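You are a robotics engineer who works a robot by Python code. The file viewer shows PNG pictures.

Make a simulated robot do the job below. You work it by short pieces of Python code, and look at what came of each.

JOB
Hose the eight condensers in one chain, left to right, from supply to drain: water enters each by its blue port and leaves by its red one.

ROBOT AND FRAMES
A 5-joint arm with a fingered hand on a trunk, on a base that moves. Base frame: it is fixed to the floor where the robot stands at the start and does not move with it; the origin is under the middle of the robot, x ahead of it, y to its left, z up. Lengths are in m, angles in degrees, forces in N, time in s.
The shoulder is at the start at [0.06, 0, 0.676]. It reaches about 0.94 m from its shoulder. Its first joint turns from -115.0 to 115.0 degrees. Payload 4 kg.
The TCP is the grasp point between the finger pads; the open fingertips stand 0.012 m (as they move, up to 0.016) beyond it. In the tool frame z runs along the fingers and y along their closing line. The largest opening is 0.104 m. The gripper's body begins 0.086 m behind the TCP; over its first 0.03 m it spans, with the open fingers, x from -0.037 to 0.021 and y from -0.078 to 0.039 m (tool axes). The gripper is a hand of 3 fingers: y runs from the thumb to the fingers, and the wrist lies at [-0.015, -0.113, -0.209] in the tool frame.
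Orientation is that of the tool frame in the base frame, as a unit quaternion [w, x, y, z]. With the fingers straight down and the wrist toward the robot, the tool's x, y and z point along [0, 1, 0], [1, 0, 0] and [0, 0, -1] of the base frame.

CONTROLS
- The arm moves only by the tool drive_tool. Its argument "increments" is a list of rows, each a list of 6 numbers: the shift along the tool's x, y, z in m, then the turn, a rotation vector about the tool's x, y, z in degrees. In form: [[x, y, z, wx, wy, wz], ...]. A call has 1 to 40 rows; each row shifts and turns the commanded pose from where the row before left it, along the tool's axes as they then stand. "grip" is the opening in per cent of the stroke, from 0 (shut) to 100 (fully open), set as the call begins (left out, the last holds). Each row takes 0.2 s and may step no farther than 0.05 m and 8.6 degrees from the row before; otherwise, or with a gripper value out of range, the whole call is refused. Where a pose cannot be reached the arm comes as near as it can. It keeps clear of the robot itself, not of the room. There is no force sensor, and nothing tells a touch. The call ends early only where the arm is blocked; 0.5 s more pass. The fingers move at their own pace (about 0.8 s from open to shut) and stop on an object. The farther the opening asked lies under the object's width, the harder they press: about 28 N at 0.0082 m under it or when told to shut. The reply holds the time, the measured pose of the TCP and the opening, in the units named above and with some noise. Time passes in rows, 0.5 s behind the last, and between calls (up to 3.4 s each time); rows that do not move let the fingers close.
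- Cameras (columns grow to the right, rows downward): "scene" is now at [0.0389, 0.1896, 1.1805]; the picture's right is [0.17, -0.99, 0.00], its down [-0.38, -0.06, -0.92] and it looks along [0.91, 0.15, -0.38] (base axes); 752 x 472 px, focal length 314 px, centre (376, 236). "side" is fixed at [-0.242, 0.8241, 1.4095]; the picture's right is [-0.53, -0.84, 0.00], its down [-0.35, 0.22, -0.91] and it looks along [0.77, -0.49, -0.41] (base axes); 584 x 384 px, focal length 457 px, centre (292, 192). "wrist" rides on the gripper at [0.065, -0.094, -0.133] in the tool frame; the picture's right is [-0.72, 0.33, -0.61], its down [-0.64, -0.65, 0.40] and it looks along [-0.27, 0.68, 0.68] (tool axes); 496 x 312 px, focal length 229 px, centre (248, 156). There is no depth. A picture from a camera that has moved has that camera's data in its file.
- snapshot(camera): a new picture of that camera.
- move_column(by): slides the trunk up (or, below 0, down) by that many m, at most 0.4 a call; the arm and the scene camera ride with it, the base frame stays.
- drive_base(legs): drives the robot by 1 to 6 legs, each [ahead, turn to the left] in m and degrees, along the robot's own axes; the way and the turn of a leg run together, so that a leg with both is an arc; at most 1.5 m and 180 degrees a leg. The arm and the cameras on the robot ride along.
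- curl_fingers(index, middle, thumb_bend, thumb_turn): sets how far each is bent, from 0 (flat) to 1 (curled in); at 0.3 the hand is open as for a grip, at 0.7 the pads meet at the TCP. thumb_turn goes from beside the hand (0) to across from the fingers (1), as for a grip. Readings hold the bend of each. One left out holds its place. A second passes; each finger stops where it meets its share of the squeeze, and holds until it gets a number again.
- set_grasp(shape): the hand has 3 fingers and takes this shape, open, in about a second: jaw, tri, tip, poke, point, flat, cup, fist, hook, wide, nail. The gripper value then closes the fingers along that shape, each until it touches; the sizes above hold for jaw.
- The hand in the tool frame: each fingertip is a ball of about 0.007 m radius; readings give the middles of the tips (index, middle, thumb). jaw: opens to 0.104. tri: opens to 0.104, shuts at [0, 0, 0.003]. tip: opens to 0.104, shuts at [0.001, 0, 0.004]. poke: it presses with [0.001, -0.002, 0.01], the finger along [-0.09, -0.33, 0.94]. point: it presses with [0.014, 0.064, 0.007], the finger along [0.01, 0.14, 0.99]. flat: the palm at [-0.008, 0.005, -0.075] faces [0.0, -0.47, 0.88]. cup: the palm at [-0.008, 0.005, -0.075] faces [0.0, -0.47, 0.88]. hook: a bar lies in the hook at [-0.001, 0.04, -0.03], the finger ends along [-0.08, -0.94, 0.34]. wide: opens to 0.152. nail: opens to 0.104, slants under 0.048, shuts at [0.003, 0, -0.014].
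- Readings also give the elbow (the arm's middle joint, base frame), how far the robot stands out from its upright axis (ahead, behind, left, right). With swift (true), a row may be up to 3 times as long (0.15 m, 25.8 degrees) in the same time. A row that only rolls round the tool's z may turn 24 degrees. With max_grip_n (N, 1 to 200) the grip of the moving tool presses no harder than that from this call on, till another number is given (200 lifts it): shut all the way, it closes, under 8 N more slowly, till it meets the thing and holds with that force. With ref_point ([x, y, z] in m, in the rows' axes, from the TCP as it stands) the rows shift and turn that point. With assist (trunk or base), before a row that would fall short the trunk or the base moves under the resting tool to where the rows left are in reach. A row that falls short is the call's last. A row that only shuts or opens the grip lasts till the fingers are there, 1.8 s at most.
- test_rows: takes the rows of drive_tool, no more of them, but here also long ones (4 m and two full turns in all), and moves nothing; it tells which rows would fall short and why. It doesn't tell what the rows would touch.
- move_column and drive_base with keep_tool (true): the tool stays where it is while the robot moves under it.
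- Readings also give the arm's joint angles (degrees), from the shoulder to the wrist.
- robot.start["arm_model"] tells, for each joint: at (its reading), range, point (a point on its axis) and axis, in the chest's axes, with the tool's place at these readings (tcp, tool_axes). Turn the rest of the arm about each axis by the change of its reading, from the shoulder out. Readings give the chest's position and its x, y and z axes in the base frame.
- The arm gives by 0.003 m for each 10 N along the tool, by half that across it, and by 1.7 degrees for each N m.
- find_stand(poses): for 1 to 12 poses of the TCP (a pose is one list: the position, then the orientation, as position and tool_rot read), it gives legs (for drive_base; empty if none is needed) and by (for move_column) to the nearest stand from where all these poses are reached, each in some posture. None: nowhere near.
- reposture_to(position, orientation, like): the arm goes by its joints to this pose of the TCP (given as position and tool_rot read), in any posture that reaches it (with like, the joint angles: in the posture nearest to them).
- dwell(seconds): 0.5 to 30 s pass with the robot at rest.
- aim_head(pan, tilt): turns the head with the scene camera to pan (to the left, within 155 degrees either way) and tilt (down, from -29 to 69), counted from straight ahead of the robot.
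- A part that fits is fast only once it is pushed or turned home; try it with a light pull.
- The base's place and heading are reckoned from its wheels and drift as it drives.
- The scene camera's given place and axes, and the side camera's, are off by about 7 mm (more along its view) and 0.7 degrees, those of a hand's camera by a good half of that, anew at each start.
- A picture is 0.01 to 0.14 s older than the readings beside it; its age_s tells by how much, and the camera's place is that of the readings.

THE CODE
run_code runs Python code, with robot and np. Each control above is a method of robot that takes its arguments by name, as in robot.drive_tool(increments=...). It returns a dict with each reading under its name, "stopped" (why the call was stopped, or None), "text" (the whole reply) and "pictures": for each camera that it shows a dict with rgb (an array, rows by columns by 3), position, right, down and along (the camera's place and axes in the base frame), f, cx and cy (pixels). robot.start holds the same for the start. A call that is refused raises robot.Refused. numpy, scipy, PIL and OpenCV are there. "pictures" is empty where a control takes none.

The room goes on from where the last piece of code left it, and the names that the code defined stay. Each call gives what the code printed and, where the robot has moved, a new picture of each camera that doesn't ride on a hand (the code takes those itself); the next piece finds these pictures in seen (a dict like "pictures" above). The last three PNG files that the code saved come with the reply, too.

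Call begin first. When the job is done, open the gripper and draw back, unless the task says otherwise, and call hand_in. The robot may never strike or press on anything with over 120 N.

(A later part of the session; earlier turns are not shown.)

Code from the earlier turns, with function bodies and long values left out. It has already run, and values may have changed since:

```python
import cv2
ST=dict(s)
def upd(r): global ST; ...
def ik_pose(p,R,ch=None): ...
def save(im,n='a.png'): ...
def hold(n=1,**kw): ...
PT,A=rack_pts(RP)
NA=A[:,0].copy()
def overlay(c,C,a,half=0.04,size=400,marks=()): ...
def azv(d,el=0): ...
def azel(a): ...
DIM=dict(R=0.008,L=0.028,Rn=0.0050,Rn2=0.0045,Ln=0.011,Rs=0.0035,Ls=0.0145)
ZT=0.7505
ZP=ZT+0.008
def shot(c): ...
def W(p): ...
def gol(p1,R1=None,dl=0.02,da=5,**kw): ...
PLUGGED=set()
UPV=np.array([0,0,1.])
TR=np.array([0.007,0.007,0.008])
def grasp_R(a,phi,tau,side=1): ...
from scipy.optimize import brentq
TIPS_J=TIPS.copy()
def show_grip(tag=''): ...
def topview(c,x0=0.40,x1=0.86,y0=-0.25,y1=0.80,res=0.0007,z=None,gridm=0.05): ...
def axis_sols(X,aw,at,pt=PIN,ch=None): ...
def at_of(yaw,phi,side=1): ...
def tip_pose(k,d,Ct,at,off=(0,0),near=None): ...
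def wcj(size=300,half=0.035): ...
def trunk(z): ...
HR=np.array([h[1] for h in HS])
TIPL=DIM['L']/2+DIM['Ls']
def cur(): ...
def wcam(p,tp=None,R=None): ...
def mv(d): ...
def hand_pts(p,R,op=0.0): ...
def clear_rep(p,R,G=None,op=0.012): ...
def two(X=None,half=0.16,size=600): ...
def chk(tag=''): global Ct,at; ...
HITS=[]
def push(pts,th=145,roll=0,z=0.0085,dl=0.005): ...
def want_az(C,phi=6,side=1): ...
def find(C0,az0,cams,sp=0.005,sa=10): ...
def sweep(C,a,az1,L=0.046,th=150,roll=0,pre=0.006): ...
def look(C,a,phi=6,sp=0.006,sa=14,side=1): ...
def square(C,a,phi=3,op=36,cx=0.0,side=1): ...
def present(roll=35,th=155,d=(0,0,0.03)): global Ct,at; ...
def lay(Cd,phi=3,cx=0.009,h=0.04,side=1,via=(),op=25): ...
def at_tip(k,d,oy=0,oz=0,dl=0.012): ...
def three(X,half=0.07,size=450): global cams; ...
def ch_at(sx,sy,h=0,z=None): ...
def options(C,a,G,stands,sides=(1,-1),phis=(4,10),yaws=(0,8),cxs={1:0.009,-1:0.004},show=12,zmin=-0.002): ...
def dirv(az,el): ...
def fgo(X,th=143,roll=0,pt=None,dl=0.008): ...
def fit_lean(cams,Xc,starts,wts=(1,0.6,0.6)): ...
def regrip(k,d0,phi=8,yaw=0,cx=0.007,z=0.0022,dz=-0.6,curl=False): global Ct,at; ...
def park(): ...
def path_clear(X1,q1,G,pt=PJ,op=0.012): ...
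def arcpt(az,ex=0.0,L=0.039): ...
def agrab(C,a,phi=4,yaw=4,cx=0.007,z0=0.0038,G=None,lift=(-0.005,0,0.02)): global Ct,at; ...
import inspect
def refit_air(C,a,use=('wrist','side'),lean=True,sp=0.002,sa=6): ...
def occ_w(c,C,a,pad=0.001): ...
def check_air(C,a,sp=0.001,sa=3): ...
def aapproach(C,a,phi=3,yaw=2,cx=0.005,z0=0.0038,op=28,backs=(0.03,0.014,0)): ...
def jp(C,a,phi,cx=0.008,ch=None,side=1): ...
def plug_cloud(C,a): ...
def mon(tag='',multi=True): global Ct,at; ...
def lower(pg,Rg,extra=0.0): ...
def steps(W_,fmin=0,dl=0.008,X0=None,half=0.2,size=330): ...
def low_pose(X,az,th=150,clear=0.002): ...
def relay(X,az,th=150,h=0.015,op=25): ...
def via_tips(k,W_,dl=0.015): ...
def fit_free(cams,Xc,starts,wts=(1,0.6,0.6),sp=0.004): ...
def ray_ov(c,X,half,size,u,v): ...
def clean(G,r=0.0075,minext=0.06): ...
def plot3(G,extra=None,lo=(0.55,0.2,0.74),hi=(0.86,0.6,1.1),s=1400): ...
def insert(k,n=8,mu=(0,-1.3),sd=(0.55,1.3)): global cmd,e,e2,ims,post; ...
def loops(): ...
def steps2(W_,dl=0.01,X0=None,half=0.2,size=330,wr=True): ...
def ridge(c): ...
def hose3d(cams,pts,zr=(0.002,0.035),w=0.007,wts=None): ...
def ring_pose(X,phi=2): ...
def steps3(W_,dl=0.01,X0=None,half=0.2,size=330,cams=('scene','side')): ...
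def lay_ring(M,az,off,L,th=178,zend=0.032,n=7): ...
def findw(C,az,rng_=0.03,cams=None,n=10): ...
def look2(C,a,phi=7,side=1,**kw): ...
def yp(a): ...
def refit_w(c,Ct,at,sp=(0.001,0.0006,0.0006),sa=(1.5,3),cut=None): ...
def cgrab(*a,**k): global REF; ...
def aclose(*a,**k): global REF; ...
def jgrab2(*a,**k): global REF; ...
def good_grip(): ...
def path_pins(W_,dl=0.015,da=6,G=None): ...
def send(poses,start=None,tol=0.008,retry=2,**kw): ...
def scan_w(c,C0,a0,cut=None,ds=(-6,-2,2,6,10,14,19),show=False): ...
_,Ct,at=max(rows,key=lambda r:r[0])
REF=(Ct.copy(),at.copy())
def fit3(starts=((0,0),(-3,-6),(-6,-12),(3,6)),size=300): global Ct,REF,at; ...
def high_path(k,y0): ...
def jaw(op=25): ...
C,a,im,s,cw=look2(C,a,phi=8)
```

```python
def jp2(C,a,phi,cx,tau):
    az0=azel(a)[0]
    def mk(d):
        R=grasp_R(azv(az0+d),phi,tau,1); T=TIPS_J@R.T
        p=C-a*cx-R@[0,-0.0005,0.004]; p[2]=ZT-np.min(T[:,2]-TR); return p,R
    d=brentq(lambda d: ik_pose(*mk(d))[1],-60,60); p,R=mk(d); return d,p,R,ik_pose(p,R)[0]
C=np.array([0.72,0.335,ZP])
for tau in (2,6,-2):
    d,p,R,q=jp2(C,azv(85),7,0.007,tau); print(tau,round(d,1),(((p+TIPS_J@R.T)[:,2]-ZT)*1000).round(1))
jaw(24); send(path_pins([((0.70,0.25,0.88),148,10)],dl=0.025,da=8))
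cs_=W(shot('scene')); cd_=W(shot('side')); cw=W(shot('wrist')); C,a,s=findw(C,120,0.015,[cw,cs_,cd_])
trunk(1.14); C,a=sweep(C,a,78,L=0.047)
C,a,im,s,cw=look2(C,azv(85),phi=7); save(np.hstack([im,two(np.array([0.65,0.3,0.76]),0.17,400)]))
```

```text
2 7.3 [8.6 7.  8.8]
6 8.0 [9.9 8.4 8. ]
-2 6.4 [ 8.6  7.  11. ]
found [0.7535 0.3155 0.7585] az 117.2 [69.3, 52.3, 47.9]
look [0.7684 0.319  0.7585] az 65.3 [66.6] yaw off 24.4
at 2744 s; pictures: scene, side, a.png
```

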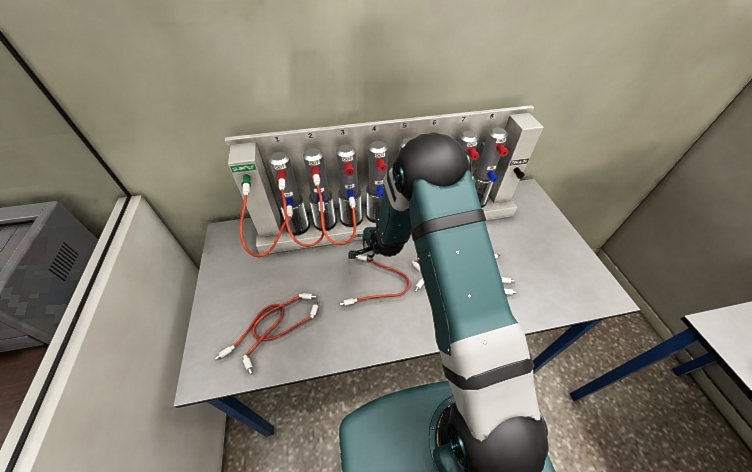

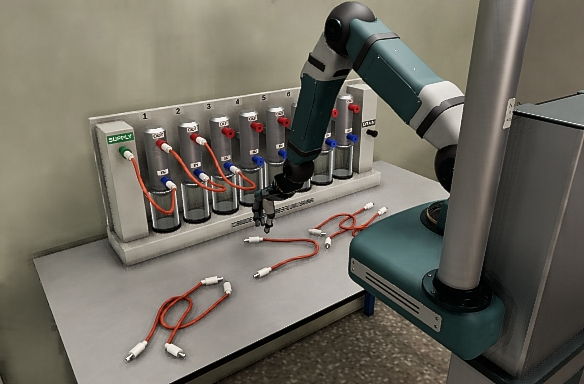

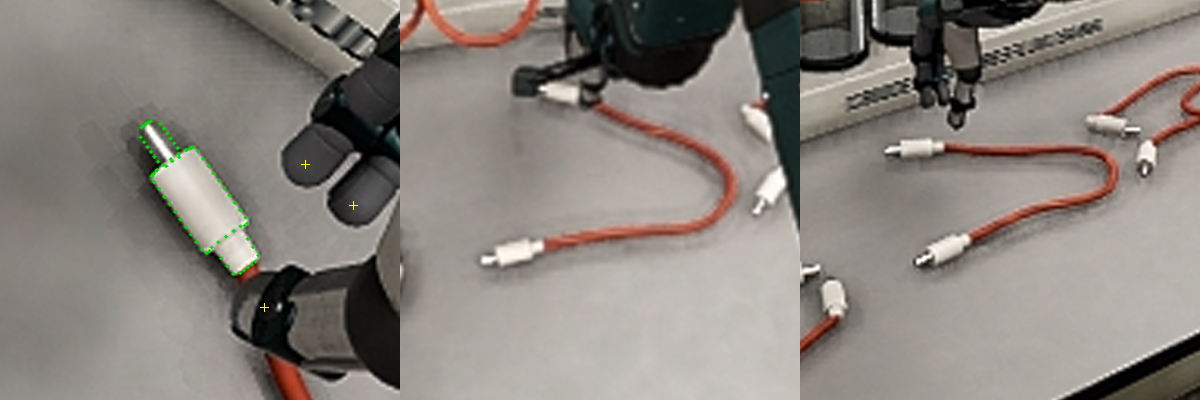

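```python
import inspect
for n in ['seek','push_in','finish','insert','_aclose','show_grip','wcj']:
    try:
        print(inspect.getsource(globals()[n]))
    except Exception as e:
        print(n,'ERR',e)
print(DIM, TIPL, PLUGGED, {k_:v.round(3).tolist() for k_,v in PT.items()})
sc=W(shot('scene')); sd=W(shot('side'))
save(np.hstack([cv2.resize(sc['rgb'],None,fx=1.3,fy=1.3),cv2.resize(sd['rgb'],(int(584*613/384)+0,614))[:int(472*1.3+0.5)]]),'a.png')
save(topview(sc),'b.png')
```

```text
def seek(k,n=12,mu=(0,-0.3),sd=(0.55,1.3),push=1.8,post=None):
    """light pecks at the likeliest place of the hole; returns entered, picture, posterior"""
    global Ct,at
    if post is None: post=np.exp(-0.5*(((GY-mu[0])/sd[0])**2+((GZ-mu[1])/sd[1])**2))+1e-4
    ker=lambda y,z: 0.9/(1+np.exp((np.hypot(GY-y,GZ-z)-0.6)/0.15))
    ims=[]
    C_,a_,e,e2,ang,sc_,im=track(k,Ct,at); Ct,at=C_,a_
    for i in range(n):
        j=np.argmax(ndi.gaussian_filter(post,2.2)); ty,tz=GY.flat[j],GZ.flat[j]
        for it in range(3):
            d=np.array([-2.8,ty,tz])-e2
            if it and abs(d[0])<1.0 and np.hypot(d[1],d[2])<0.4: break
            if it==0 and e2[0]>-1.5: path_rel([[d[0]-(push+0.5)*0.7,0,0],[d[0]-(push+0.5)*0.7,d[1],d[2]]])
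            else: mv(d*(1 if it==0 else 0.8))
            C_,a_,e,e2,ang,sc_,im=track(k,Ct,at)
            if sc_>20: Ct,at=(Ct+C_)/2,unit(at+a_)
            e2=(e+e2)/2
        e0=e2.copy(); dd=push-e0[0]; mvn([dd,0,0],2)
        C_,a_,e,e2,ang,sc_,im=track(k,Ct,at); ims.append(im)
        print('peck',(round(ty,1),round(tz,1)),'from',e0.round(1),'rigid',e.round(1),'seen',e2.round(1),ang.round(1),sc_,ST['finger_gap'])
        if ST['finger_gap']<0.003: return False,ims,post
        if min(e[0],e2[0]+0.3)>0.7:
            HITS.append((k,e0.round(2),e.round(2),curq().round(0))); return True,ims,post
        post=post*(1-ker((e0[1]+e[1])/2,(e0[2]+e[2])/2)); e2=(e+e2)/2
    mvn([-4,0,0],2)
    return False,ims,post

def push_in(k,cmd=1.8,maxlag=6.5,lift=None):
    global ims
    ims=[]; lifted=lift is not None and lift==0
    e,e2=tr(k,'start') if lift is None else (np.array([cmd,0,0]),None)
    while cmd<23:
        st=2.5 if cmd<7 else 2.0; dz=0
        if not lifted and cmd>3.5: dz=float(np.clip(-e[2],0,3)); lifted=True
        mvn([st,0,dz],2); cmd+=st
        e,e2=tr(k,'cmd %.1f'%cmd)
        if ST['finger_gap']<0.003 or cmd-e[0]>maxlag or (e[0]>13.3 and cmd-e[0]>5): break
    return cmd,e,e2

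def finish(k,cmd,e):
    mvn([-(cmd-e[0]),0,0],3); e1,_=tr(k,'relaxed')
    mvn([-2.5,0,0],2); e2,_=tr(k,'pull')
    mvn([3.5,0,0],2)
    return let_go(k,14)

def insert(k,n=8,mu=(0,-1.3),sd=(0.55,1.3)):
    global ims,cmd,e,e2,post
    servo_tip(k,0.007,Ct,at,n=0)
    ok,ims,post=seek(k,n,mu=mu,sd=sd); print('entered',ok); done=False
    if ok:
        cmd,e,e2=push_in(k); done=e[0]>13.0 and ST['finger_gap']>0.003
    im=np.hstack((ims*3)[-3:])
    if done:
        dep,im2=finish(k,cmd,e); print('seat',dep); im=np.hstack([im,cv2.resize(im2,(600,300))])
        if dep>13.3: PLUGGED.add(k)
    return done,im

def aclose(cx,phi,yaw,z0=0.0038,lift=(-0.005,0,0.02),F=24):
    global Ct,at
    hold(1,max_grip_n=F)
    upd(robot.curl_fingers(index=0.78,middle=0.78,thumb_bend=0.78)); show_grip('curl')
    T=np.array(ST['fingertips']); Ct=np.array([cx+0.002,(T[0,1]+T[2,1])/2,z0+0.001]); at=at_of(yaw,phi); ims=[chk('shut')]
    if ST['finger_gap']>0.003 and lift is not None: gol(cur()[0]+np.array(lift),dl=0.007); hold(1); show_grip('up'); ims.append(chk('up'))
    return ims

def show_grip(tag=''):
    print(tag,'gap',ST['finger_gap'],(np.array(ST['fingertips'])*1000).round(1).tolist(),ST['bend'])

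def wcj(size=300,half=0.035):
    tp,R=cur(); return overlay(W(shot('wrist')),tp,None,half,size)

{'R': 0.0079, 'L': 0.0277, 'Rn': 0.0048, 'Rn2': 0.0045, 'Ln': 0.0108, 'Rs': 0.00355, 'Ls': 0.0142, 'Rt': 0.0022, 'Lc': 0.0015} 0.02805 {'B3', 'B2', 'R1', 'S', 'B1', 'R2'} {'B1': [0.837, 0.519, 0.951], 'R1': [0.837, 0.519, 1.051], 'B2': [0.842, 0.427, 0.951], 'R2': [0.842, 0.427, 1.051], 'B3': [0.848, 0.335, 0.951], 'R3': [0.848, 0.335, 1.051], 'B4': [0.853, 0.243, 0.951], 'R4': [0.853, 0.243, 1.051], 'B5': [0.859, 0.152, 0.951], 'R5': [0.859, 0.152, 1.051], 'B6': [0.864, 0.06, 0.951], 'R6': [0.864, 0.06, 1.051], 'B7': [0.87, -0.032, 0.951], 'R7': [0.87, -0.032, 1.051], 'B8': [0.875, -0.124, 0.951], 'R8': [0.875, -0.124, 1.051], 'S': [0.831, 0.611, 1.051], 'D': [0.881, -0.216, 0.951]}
at 2744 s; pictures: a.png, b.png
```

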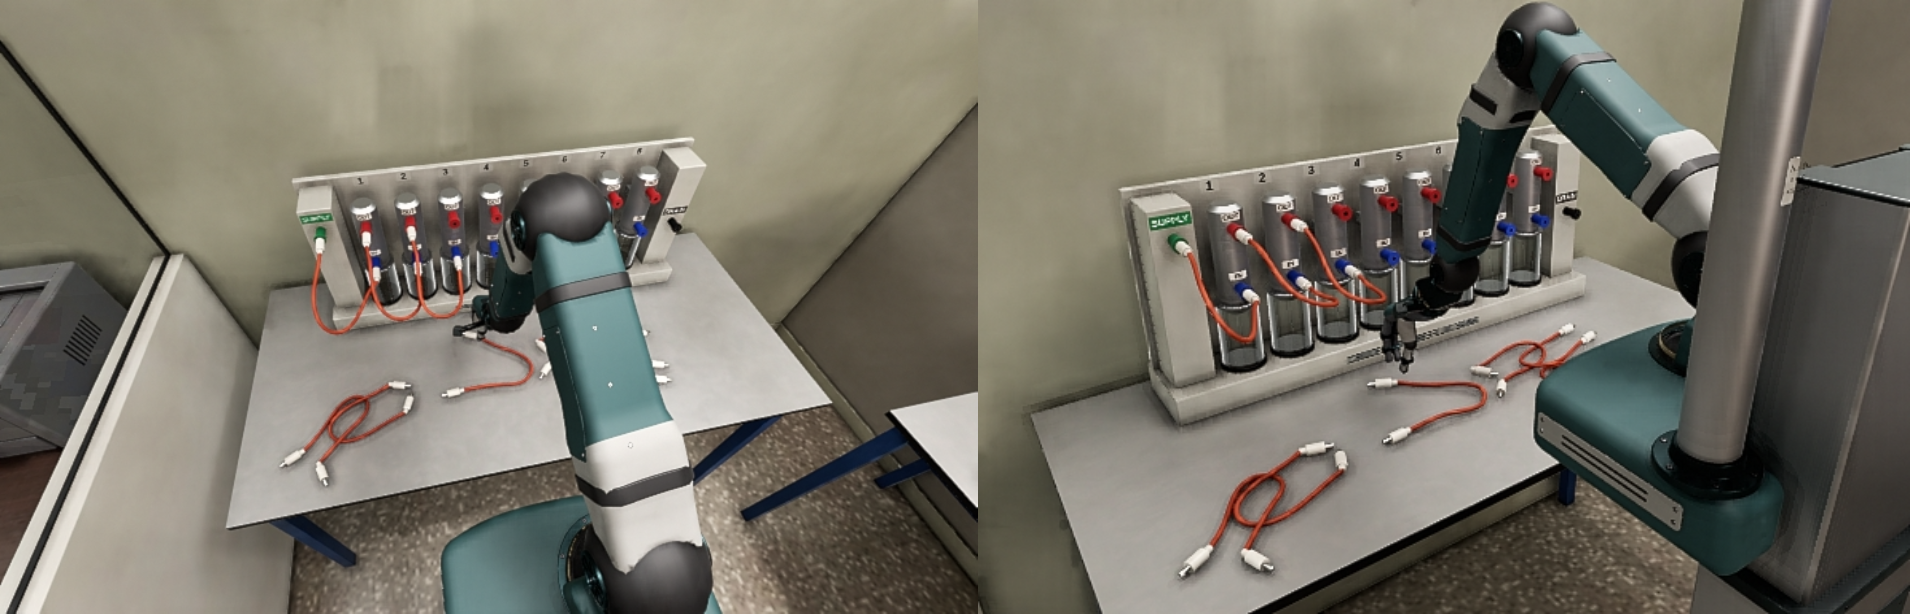

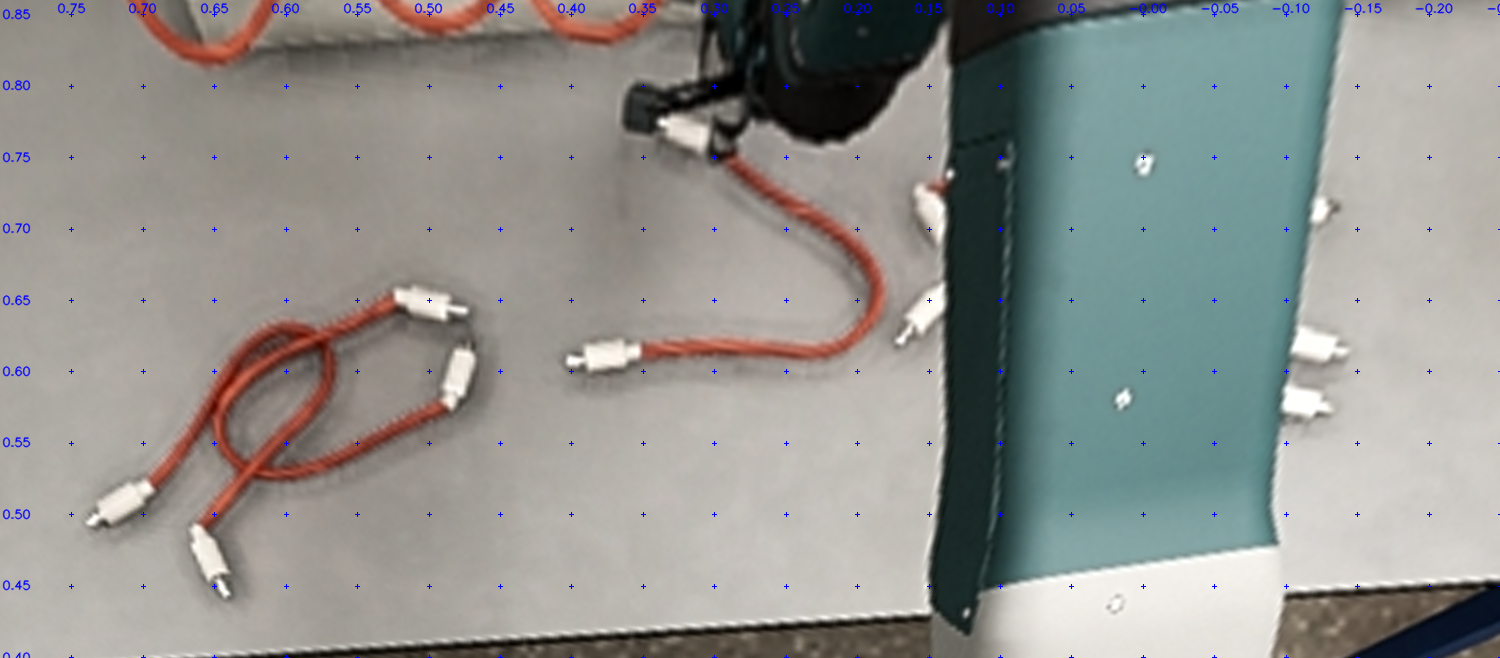

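```python
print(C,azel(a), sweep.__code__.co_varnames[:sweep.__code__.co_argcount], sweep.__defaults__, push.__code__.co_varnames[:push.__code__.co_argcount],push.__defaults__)
r=sweep(C,a,85)
print(r if not isinstance(r,np.ndarray) else r.shape)
save(two(np.array([0.70,0.28,ZP]),0.18,600))
```

```text
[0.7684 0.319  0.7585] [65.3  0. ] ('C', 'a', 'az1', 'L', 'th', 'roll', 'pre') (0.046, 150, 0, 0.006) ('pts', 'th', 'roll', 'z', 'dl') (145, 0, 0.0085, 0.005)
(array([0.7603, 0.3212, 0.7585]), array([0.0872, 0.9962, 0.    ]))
at 2756 s; pictures: scene, side, a.png
```

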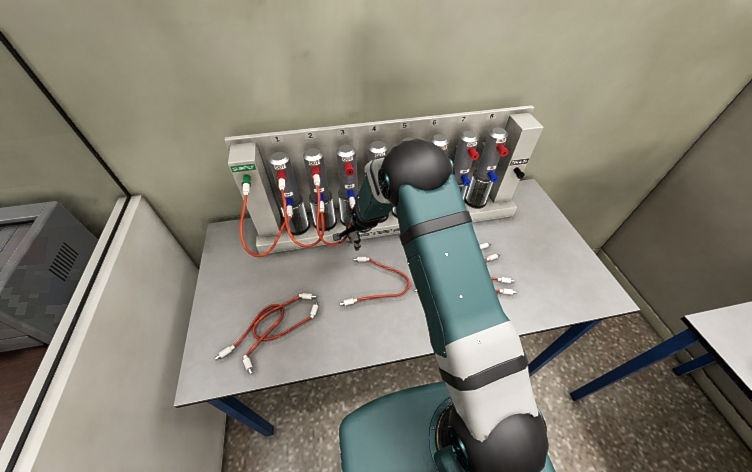

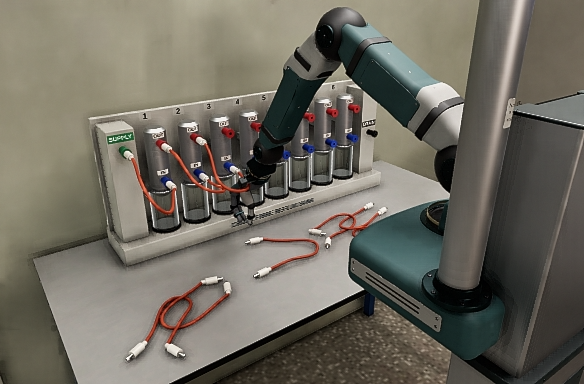

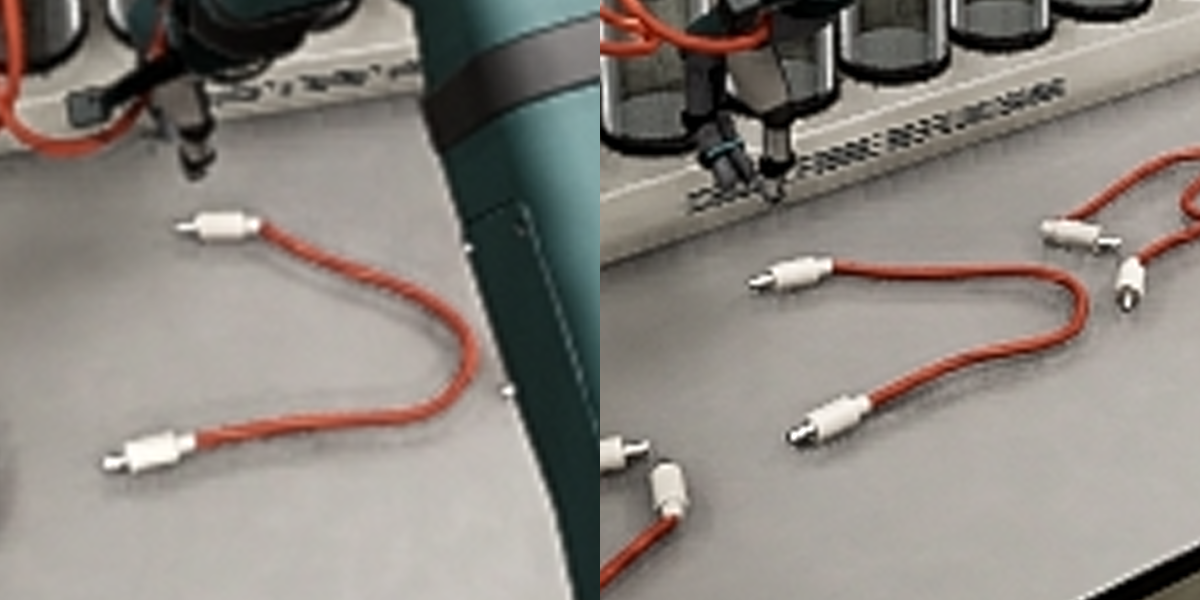

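```python
C,a=r
jaw(25)
C,a,im,s,cw=look2(C,azv(92),7)
save(im)
for tau in (2,5,8):
    for phi in (6,8):
        d,pg,Rg,qg=jp2(C,a,phi,0.007,tau); T=(pg+TIPS_J@Rg.T)[:,2]-TR-ZT
        print(tau,phi,'yaw %.1f'%d,qg.round(0),(T*1000).round(1))
```

```text
look [0.7608 0.3213 0.7585] az 85.2 [64.4] yaw off 4.7
2 6 yaw 6.2 [ -7.  58. 105. -22.   9.] [1.3 0.  0.6]
2 8 yaw 3.6 [ -6.  58. 105. -23.  13.] [1.8 0.  1. ]
5 6 yaw 6.7 [ -7.  58. 107. -27.   9.] [2.3 1.  0. ]
5 8 yaw 4.2 [ -6.  58. 107. -28.  12.] [2.4 0.6 0. ]
8 6 yaw 7.1 [ -7.  58. 108. -32.   8.] [3.9 2.6 0. ]
8 8 yaw 4.7 [ -6.  59. 108. -32.  11.] [4.1 2.2 0. ]
at 2760 s; pictures: scene, side, a.png
```

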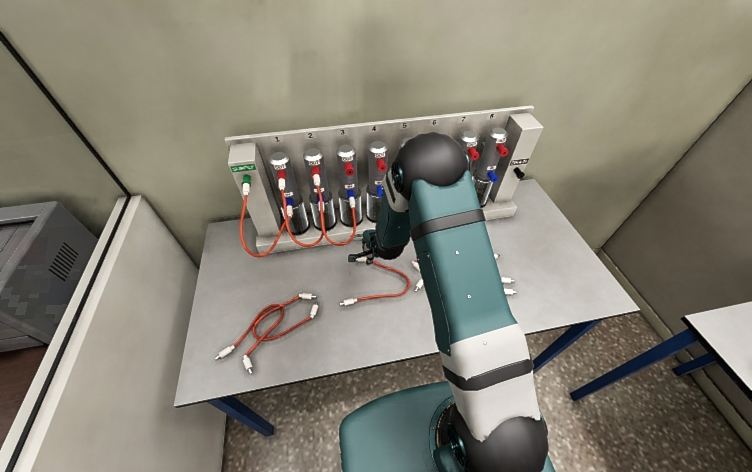

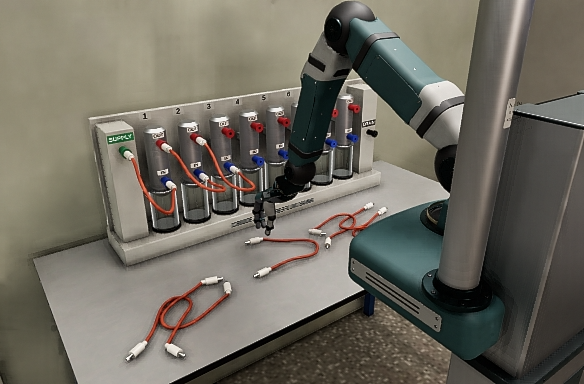

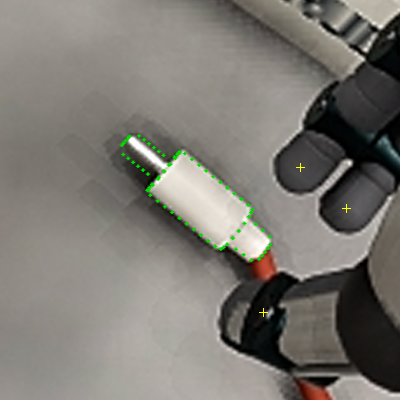

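```python
def cgrab2(C,a,phi=7,cx=0.007,tau=6,pre=22,lift=0.03,F=24,extra=0.0005,op=25,nums=(0.8,0.8,0.8)):
    global Ct,at,REF
    REF=None
    d,pg,Rg,qg=jp2(C,a,phi,cx,tau); print('yaw off %.1f'%d,qg.round(0),clear_rep(pg,Rg))
    if op: hold(1,grip=op)
    gol(pg+[0,0,0.025],Rg); lower(pg,Rg,extra); ims=[wcj()]
    hold(1,grip=pre,max_grip_n=F)
    upd(robot.curl_fingers(index=nums[0],middle=nums[1],thumb_bend=nums[2])); show_grip('curl')
    if lift and ST['finger_gap']>0.003: gol(pg+[0,0,lift],Rg,dl=0.008); hold(1); show_grip('up')
    T=np.array(ST['fingertips']); Ct=np.array([cx+0.003,(T[0,1]+T[2,1])/2,0.005]); at=at_of(0,phi,1)
    ims.append(chk('grab'))
    return pg,Rg,ims
pg,Rg,ims=cgrab2(C,a,7,0.007,6)
y,f,s,im=mon('m0'); ims.append(cv2.resize(im,(300,300)))
upd(robot.dwell(seconds=4)); y,f,s,im=mon('m1'); ims.append(cv2.resize(im,(300,300)))
save(np.hstack(ims))
```

```text
yaw off 5.6 [ -7.  58. 107. -29.  10.] table -2 rack 38
down [ 0.1 -0.4  0.7] tips [11.6  9.1  7.8]
curl gap 0.0092 [[7.2, 3.6, -0.1], [-7.0, 6.1, -1.8], [-0.3, -18.8, 5.0]] [0.72, 0.72, 0.7, 1.0]
up gap 0.0099 [[6.8, -0.3, -2.7], [-7.6, 3.3, -3.6], [-1.5, -23.4, 5.2]] [0.74, 0.73, 0.7, 1.0]
grab C [  5.4 -12.6   4.3] yaw,phi [-0.8 10. ] tip [ 33.  -13.1   9.1] 30.4 gap 0.0099 [0.74, 0.73, 0.7, 1.0]
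m0 C [  4.7 -11.2   5.8] yaw 4.4 phi 25.6 35.0 gap 0.0099 tips yz [[-0.0, -3.0], [3.0, -4.0], [-23.0, 5.0]]
m1 C [  4.2 -10.8   6.7] yaw 7.1 phi 33.5 35.6 gap 0.0099 tips yz [[-0.0, -3.0], [3.0, -4.0], [-23.0, 5.0]]
at 2773 s; pictures: scene, side, a.png
```

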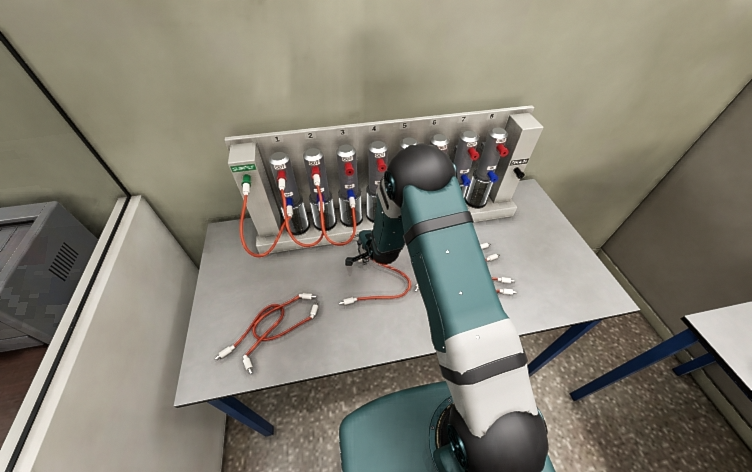

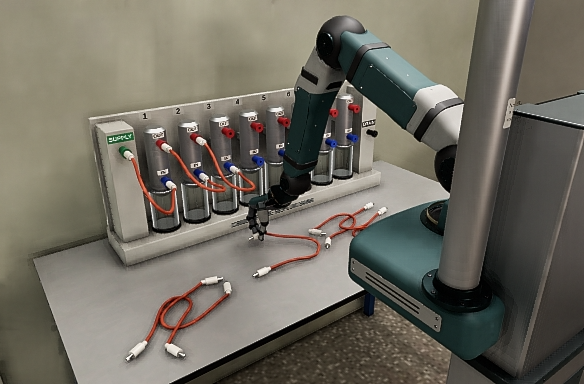

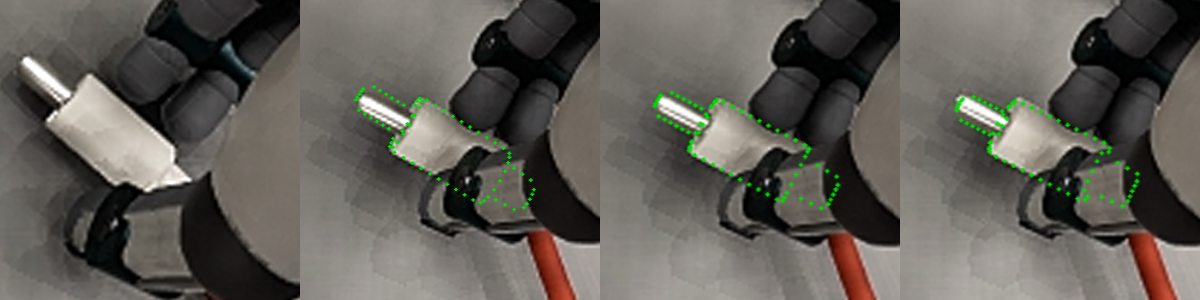

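```python
Ct=np.array([0.006,-0.012,0.004]); at=at_of(0,10)
im1=fit3(starts=((0,0),(-3,-8),(4,10),(7,20)))
upd(robot.dwell(seconds=6)); show_grip('later')
im2=fit3(starts=((0,0),(-3,-6),(3,6)))
save(np.vstack([im1,im2]))
```

```text
in hand [  4.7 -12.4   4.6] yaw -4.8 phi 8.2 beta 3.6 [32.4, 14.9, 24.2] gap 0.0099 [47, 47, 44, 44]
later gap 0.0099 [[6.8, -0.3, -2.7], [-7.6, 3.3, -3.6], [-1.5, -23.4, 5.2]] [0.74, 0.73, 0.7, 1.0]
in hand [  5.  -11.9   4.3] yaw -6.5 phi 8.7 beta 3.0 [36.4, 12.5, 21.5] gap 0.0099 [48, 48, 42]
at 2779 s; pictures: scene, side, a.png
```

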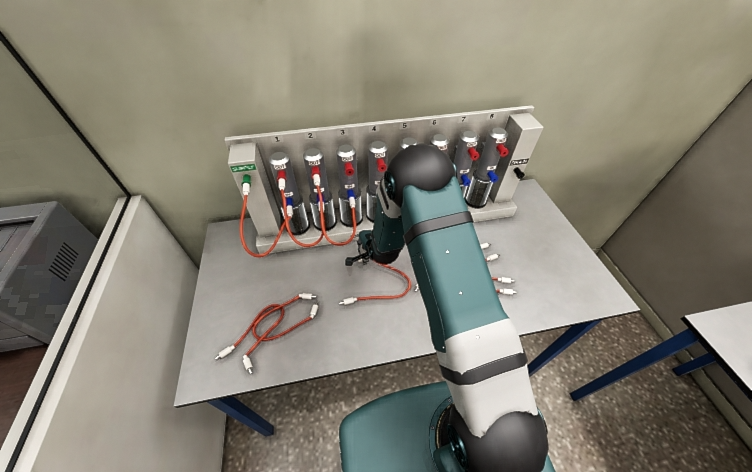

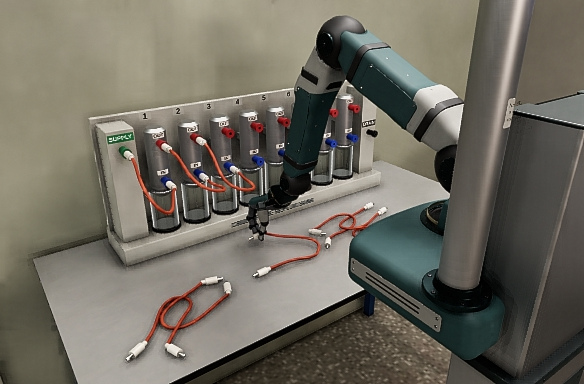

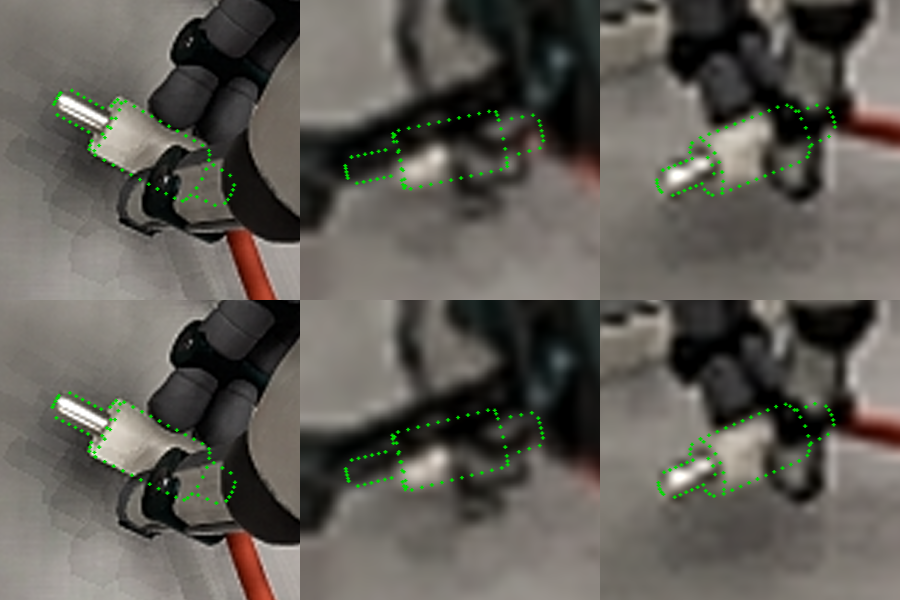

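```python
k='B4'
for d in (0.03,0.0,-0.014):
    o=tip_pose(k,d,Ct,at,near=np.array([-10,30,70,70,95])); print(d,o[2].round(0),o[3:],clear_rep(o[0],o[1]))
```

```text
0.03 [ 3. 42. 85. 49. 96.] (np.float64(41.19913284679249),) table 172 rack -12
0.0 [ 3. 47. 77. 53. 96.] (np.float64(32.241278571269504),) table 172 rack -42
-0.014 [ 3. 49. 72. 55. 97.] (np.float64(28.059542752834176),) table 172 rack -56
at 2779 s; pictures: none, as the robot has not moved
```

```python
def beyond(p,R,k):
    Hh=hand_pts(p,R,0.0); L=(Hh-PT[k])@A*1000; m=L[:,0]+HR*1000>-3
    for i in np.where(m)[0]: print(i,L[i].round(0),'r %.0f'%(HR[i]*1000))
o=tip_pose(k,-0.014,Ct,at,near=np.array([-10,30,70,70,95])); beyond(o[0],o[1],k)
print(HITS)
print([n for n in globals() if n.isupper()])
for yw,ph in ((-5.5,8.5),(0,8),(4,8),(8,8)):
    a_=at_of(yw,ph); o=tip_pose(k,-0.014,Ct,a_,near=np.array([-10,30,70,70,95])); print(yw,ph,o[2].round(0),o[2][1:4].sum().round(0),clear_rep(o[0],o[1]))
```

```text
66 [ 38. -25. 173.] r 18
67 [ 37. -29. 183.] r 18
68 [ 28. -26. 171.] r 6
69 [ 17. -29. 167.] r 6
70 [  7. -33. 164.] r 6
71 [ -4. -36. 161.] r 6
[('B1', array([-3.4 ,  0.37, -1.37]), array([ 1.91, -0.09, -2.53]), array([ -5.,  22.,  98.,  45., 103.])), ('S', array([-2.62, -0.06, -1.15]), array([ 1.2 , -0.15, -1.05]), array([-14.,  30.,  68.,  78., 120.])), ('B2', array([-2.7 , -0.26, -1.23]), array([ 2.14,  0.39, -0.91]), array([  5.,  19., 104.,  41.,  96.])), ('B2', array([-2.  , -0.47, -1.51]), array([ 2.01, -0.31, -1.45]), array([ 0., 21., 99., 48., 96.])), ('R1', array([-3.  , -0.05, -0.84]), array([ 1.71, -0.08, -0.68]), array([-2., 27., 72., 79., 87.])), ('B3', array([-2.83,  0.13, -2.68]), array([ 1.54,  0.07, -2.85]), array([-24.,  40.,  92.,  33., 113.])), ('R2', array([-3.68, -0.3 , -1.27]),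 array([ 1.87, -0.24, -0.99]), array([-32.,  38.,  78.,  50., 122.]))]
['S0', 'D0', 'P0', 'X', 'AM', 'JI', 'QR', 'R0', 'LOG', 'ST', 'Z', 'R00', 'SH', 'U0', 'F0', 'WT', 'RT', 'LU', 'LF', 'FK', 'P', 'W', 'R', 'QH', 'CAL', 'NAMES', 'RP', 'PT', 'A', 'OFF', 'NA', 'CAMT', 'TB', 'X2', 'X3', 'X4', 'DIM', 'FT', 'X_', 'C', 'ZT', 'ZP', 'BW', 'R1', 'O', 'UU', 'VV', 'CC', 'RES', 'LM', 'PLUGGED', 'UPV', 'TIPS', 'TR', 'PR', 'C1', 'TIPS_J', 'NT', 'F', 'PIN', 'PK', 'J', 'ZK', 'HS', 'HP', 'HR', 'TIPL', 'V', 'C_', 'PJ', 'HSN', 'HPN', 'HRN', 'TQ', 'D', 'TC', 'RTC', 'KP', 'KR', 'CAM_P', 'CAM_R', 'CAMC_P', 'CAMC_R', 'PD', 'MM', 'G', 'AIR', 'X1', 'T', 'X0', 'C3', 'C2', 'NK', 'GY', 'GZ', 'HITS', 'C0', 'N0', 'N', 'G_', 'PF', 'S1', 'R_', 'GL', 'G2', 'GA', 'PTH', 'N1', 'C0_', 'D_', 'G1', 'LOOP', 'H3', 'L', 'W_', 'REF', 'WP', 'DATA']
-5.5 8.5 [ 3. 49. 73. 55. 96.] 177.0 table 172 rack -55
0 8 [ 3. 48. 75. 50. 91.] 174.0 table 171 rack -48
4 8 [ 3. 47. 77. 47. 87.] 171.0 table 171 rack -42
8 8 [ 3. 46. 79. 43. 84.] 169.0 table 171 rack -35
at 2779 s; pictures: none, as the robot has not moved
```

```python
sc=W(shot('scene')); sd=W(shot('side'))
X=PT['R3']+NA*0.05+UPV*0.04
mk=[PT['R2']+NA*dx+UPV*dz for dx in (0.03,0.06,0.09) for dz in (0.03,0.06,0.09)]
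save(np.hstack([overlay(sc,X+A[:,1]*0.09,None,0.14,700,marks=mk),overlay(sd,X+A[:,1]*0.09,None,0.14,700,marks=mk)]))
for sy in (0.204,0.1,0.0,0.3,0.4):
    ch=ch_at(0.196,sy,0)
    so=[o for o in axis_sols(PT[k]+NA*0.014,NA,at,Ct+at*TIPL,ch) if o[3]>1]
    for o in so: print(sy,o[2].round(0),round(o[2][1:4].sum()),((hand_pts(o[0],o[1])[66]-PT[k])@A*1000).round(0))
```

```text
0.204 [ 1. 50. 72. 56. 96.] 177 [ 38. -25. 173.]
0.1 [ -9.  51.  69.  57. 106.] 177 [ 38. -27. 173.]
0.0 [-18.  56.  60.  61. 115.] 177 [ 38. -28. 173.]
0.3 [ 9. 51. 69. 57. 88.] 177 [ 38. -24. 173.]
0.4 [18. 56. 60. 61. 79.] 177 [ 38. -22. 174.]
at 2779 s; pictures: a.png
```

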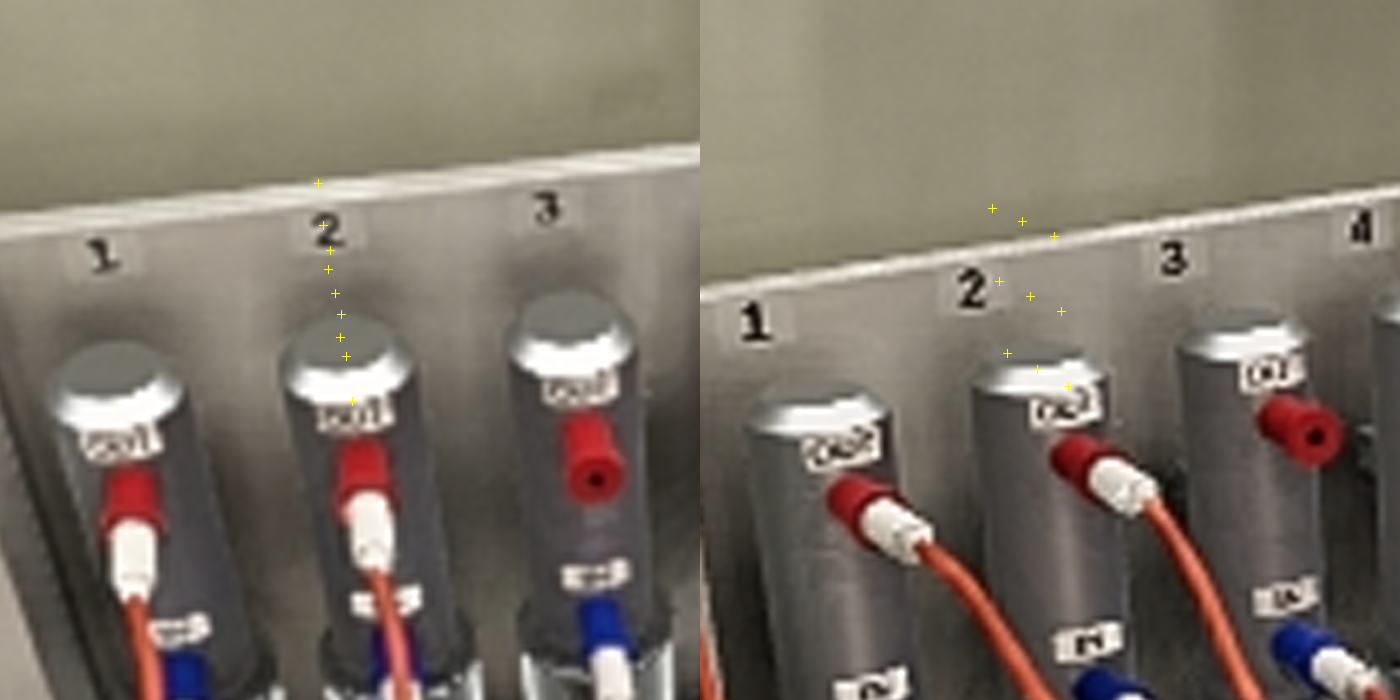

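```python
W_=[((0.735,0.265,0.80),135,25),((0.735,0.245,0.85),130,45),((0.74,0.24,0.92),122,62),((0.755,0.24,0.98),116,72),((0.765,0.24,1.035),113,75)]
P=path_pins(W_,G=loops())
save(steps2(W_,dl=0.012,X0=(0.72,0.25,0.88),half=0.22,size=330))
```

```text
clear 11
[0.735 0.265 0.8  ] gap 0.0099 [[-0.0, -3.0], [3.0, -4.0], [-23.0, 5.0]]
[0.735 0.245 0.85 ] gap 0.0098 [[-0.0, -3.0], [3.0, -4.0], [-23.0, 5.0]]
[0.74 0.24 0.92] gap 0.0098 [[-1.0, -3.0], [3.0, -4.0], [-23.0, 5.0]]
[0.755 0.24  0.98 ] gap 0.0095 [[-1.0, -3.0], [3.0, -4.0], [-23.0, 5.0]]
[0.765 0.24  1.035] gap 0.0095 [[-1.0, -3.0], [3.0, -4.0], [-23.0, 5.0]]
at 2788 s; pictures: scene, side, a.png
```

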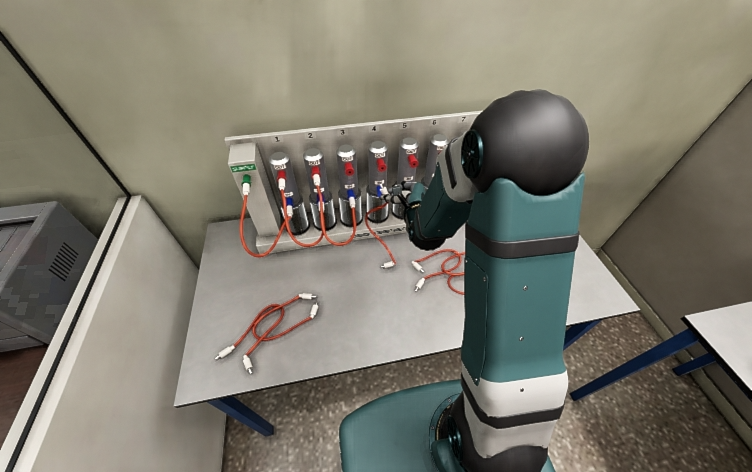

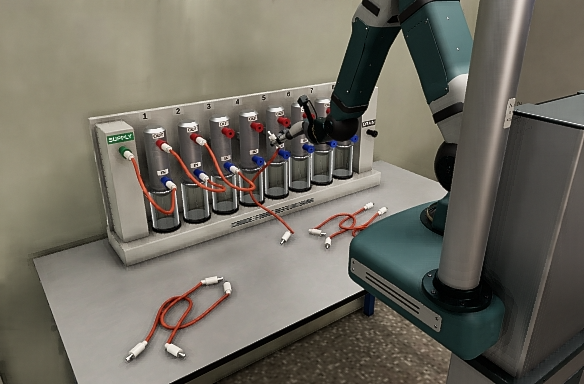

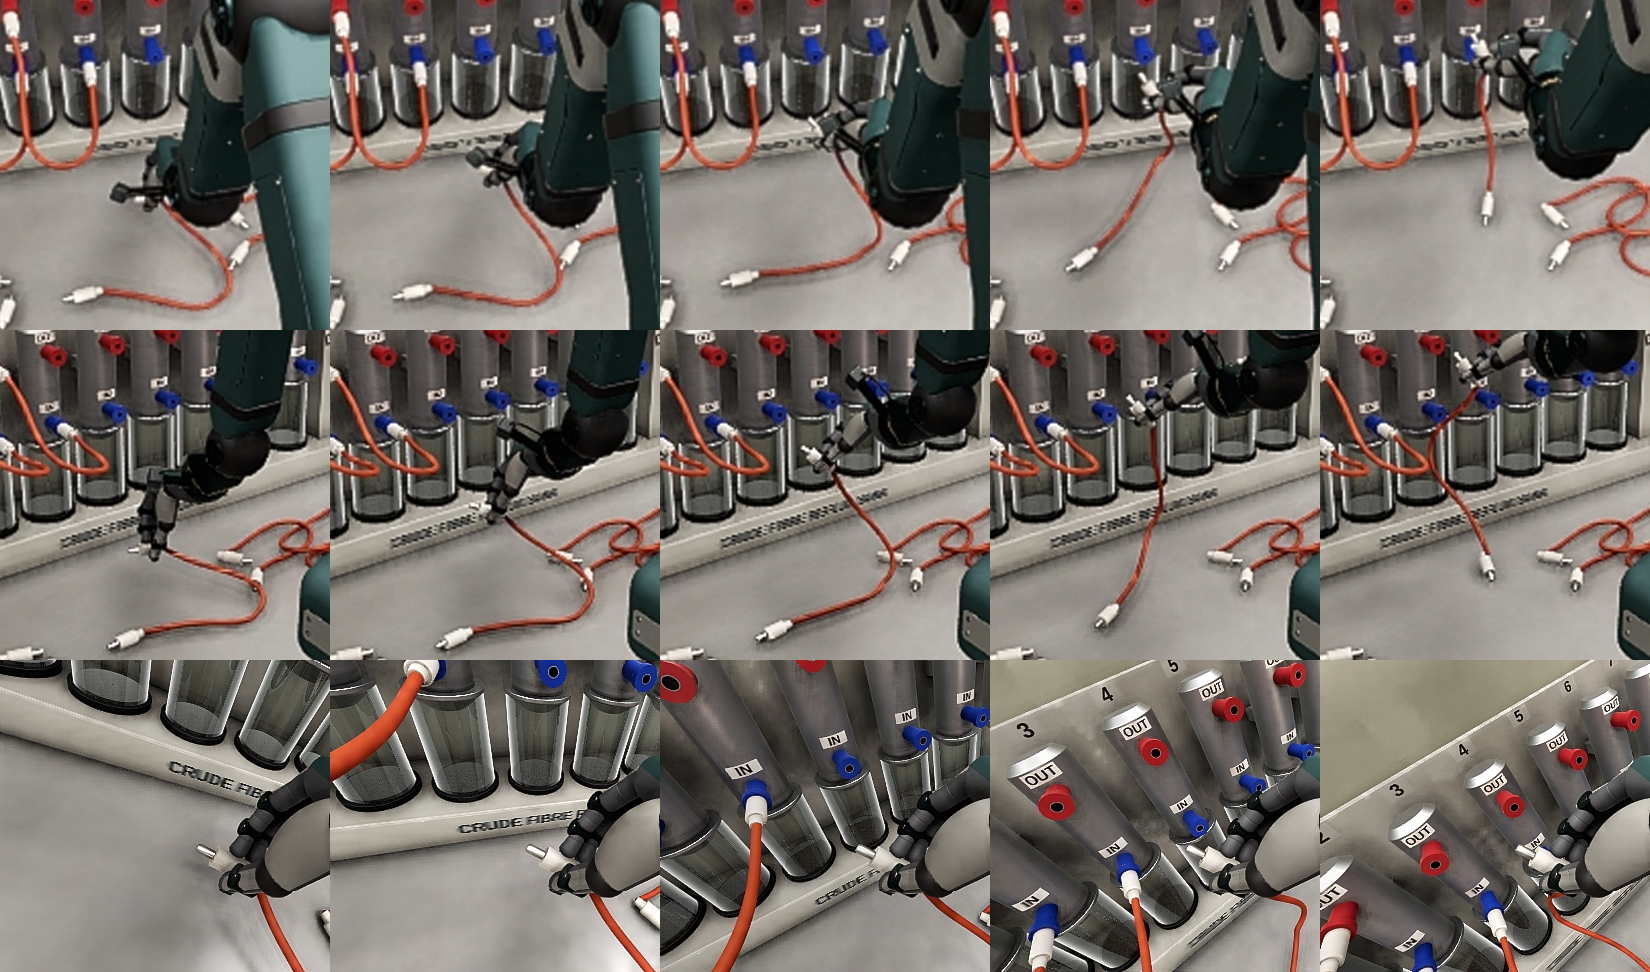

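```python
im1=fit3()
via_tips(k,[(0.03,0.03,0.07),(0.018,0.03,0.045)])
show_grip('v1'); i1=two(np.array([0.72,0.25,0.88]),0.2,450)
via_tips(k,[(0.018,0.025,0.016),(0.015,0.012,0.005),(0.013,0,0)])
show_grip('v2'); i2=two(np.array([0.72,0.25,0.88]),0.2,450)
c=wcam(shot('wrist'))
save(np.vstack([im1,i1,i2]),'a.png'); save(overlay(c,Ct,at,0.05,400),'b.png')
```

```text
in hand [  5.  -12.1   4.2] yaw -7.3 phi 9.8 beta 3.4 [50.8, 53.0, 46.3] gap 0.0095 [88, 88, 84, 85]
v1 gap 0.009 [[6.0, -2.3, -2.0], [-7.5, 2.1, -4.6], [-1.5, -23.4, 5.2]] [0.74, 0.73, 0.7, 1.0]
v2 gap 0.009 [[6.0, -2.3, -2.0], [-7.5, 2.1, -4.6], [-1.5, -23.4, 5.2]] [0.74, 0.73, 0.7, 1.0]
at 2800 s; pictures: scene, side, a.png, b.png
```

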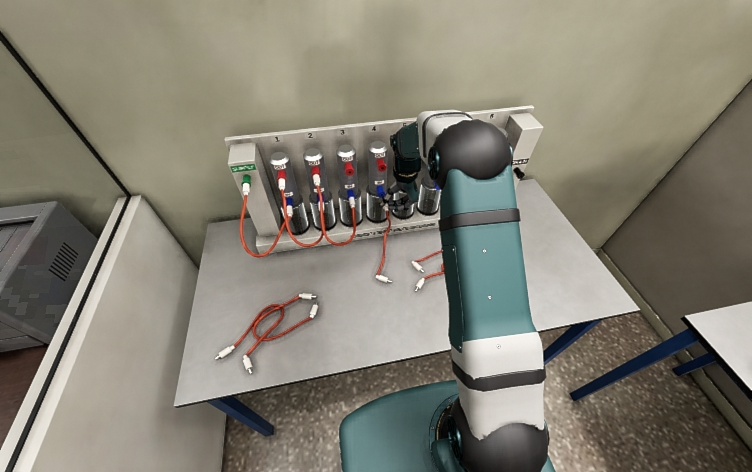

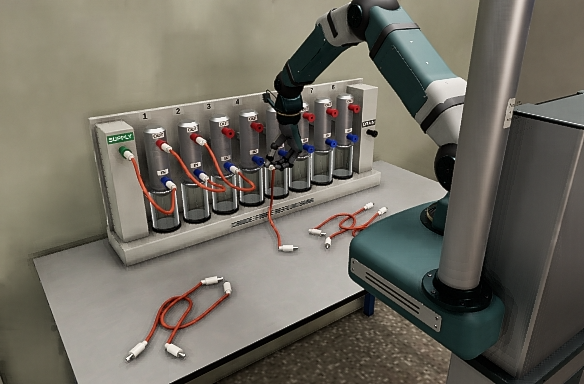

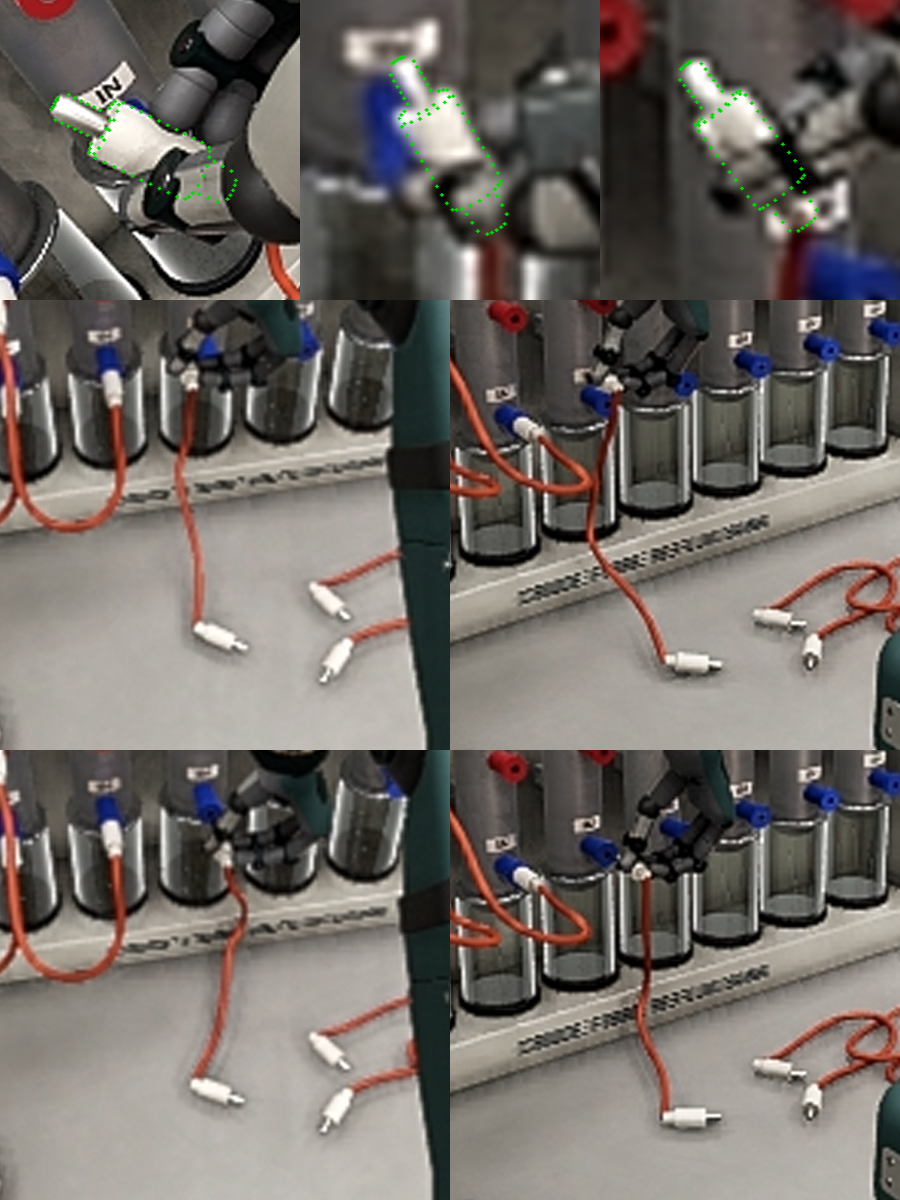

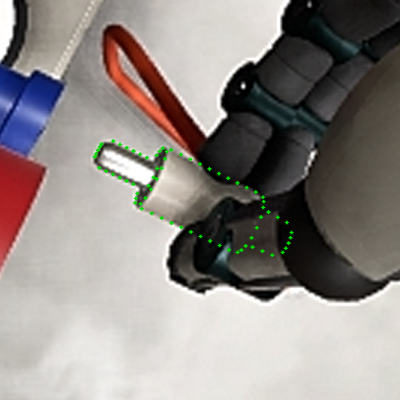

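```python
done,im=insert(k,n=3,mu=(0,-1.8))
save(im)
```

```text
peck (np.float64(0.0), np.float64(-1.8)) from [-2.9  0.9 -2. ] rigid [ 0.2  1.1 -2. ] seen [ 0.2  1.  -2. ] [-0.4  0.2] 24.0 0.0091
peck (np.float64(0.0), np.float64(-1.6)) from [-3.5 -0.5 -1.3] rigid [ 0.3  0.1 -1.8] seen [ 0.2  0.1 -2. ] [-0.3  0.4] 27.4 0.009
peck (np.float64(0.0), np.float64(-2.8)) from [-2.3 -0.  -2.5] rigid [ 0.3  0.2 -3. ] seen [-0.2  0.6 -3.3] [ 0.3 -0.5] 26.6 0.009
entered False
at 2810 s; pictures: scene, side, a.png
```

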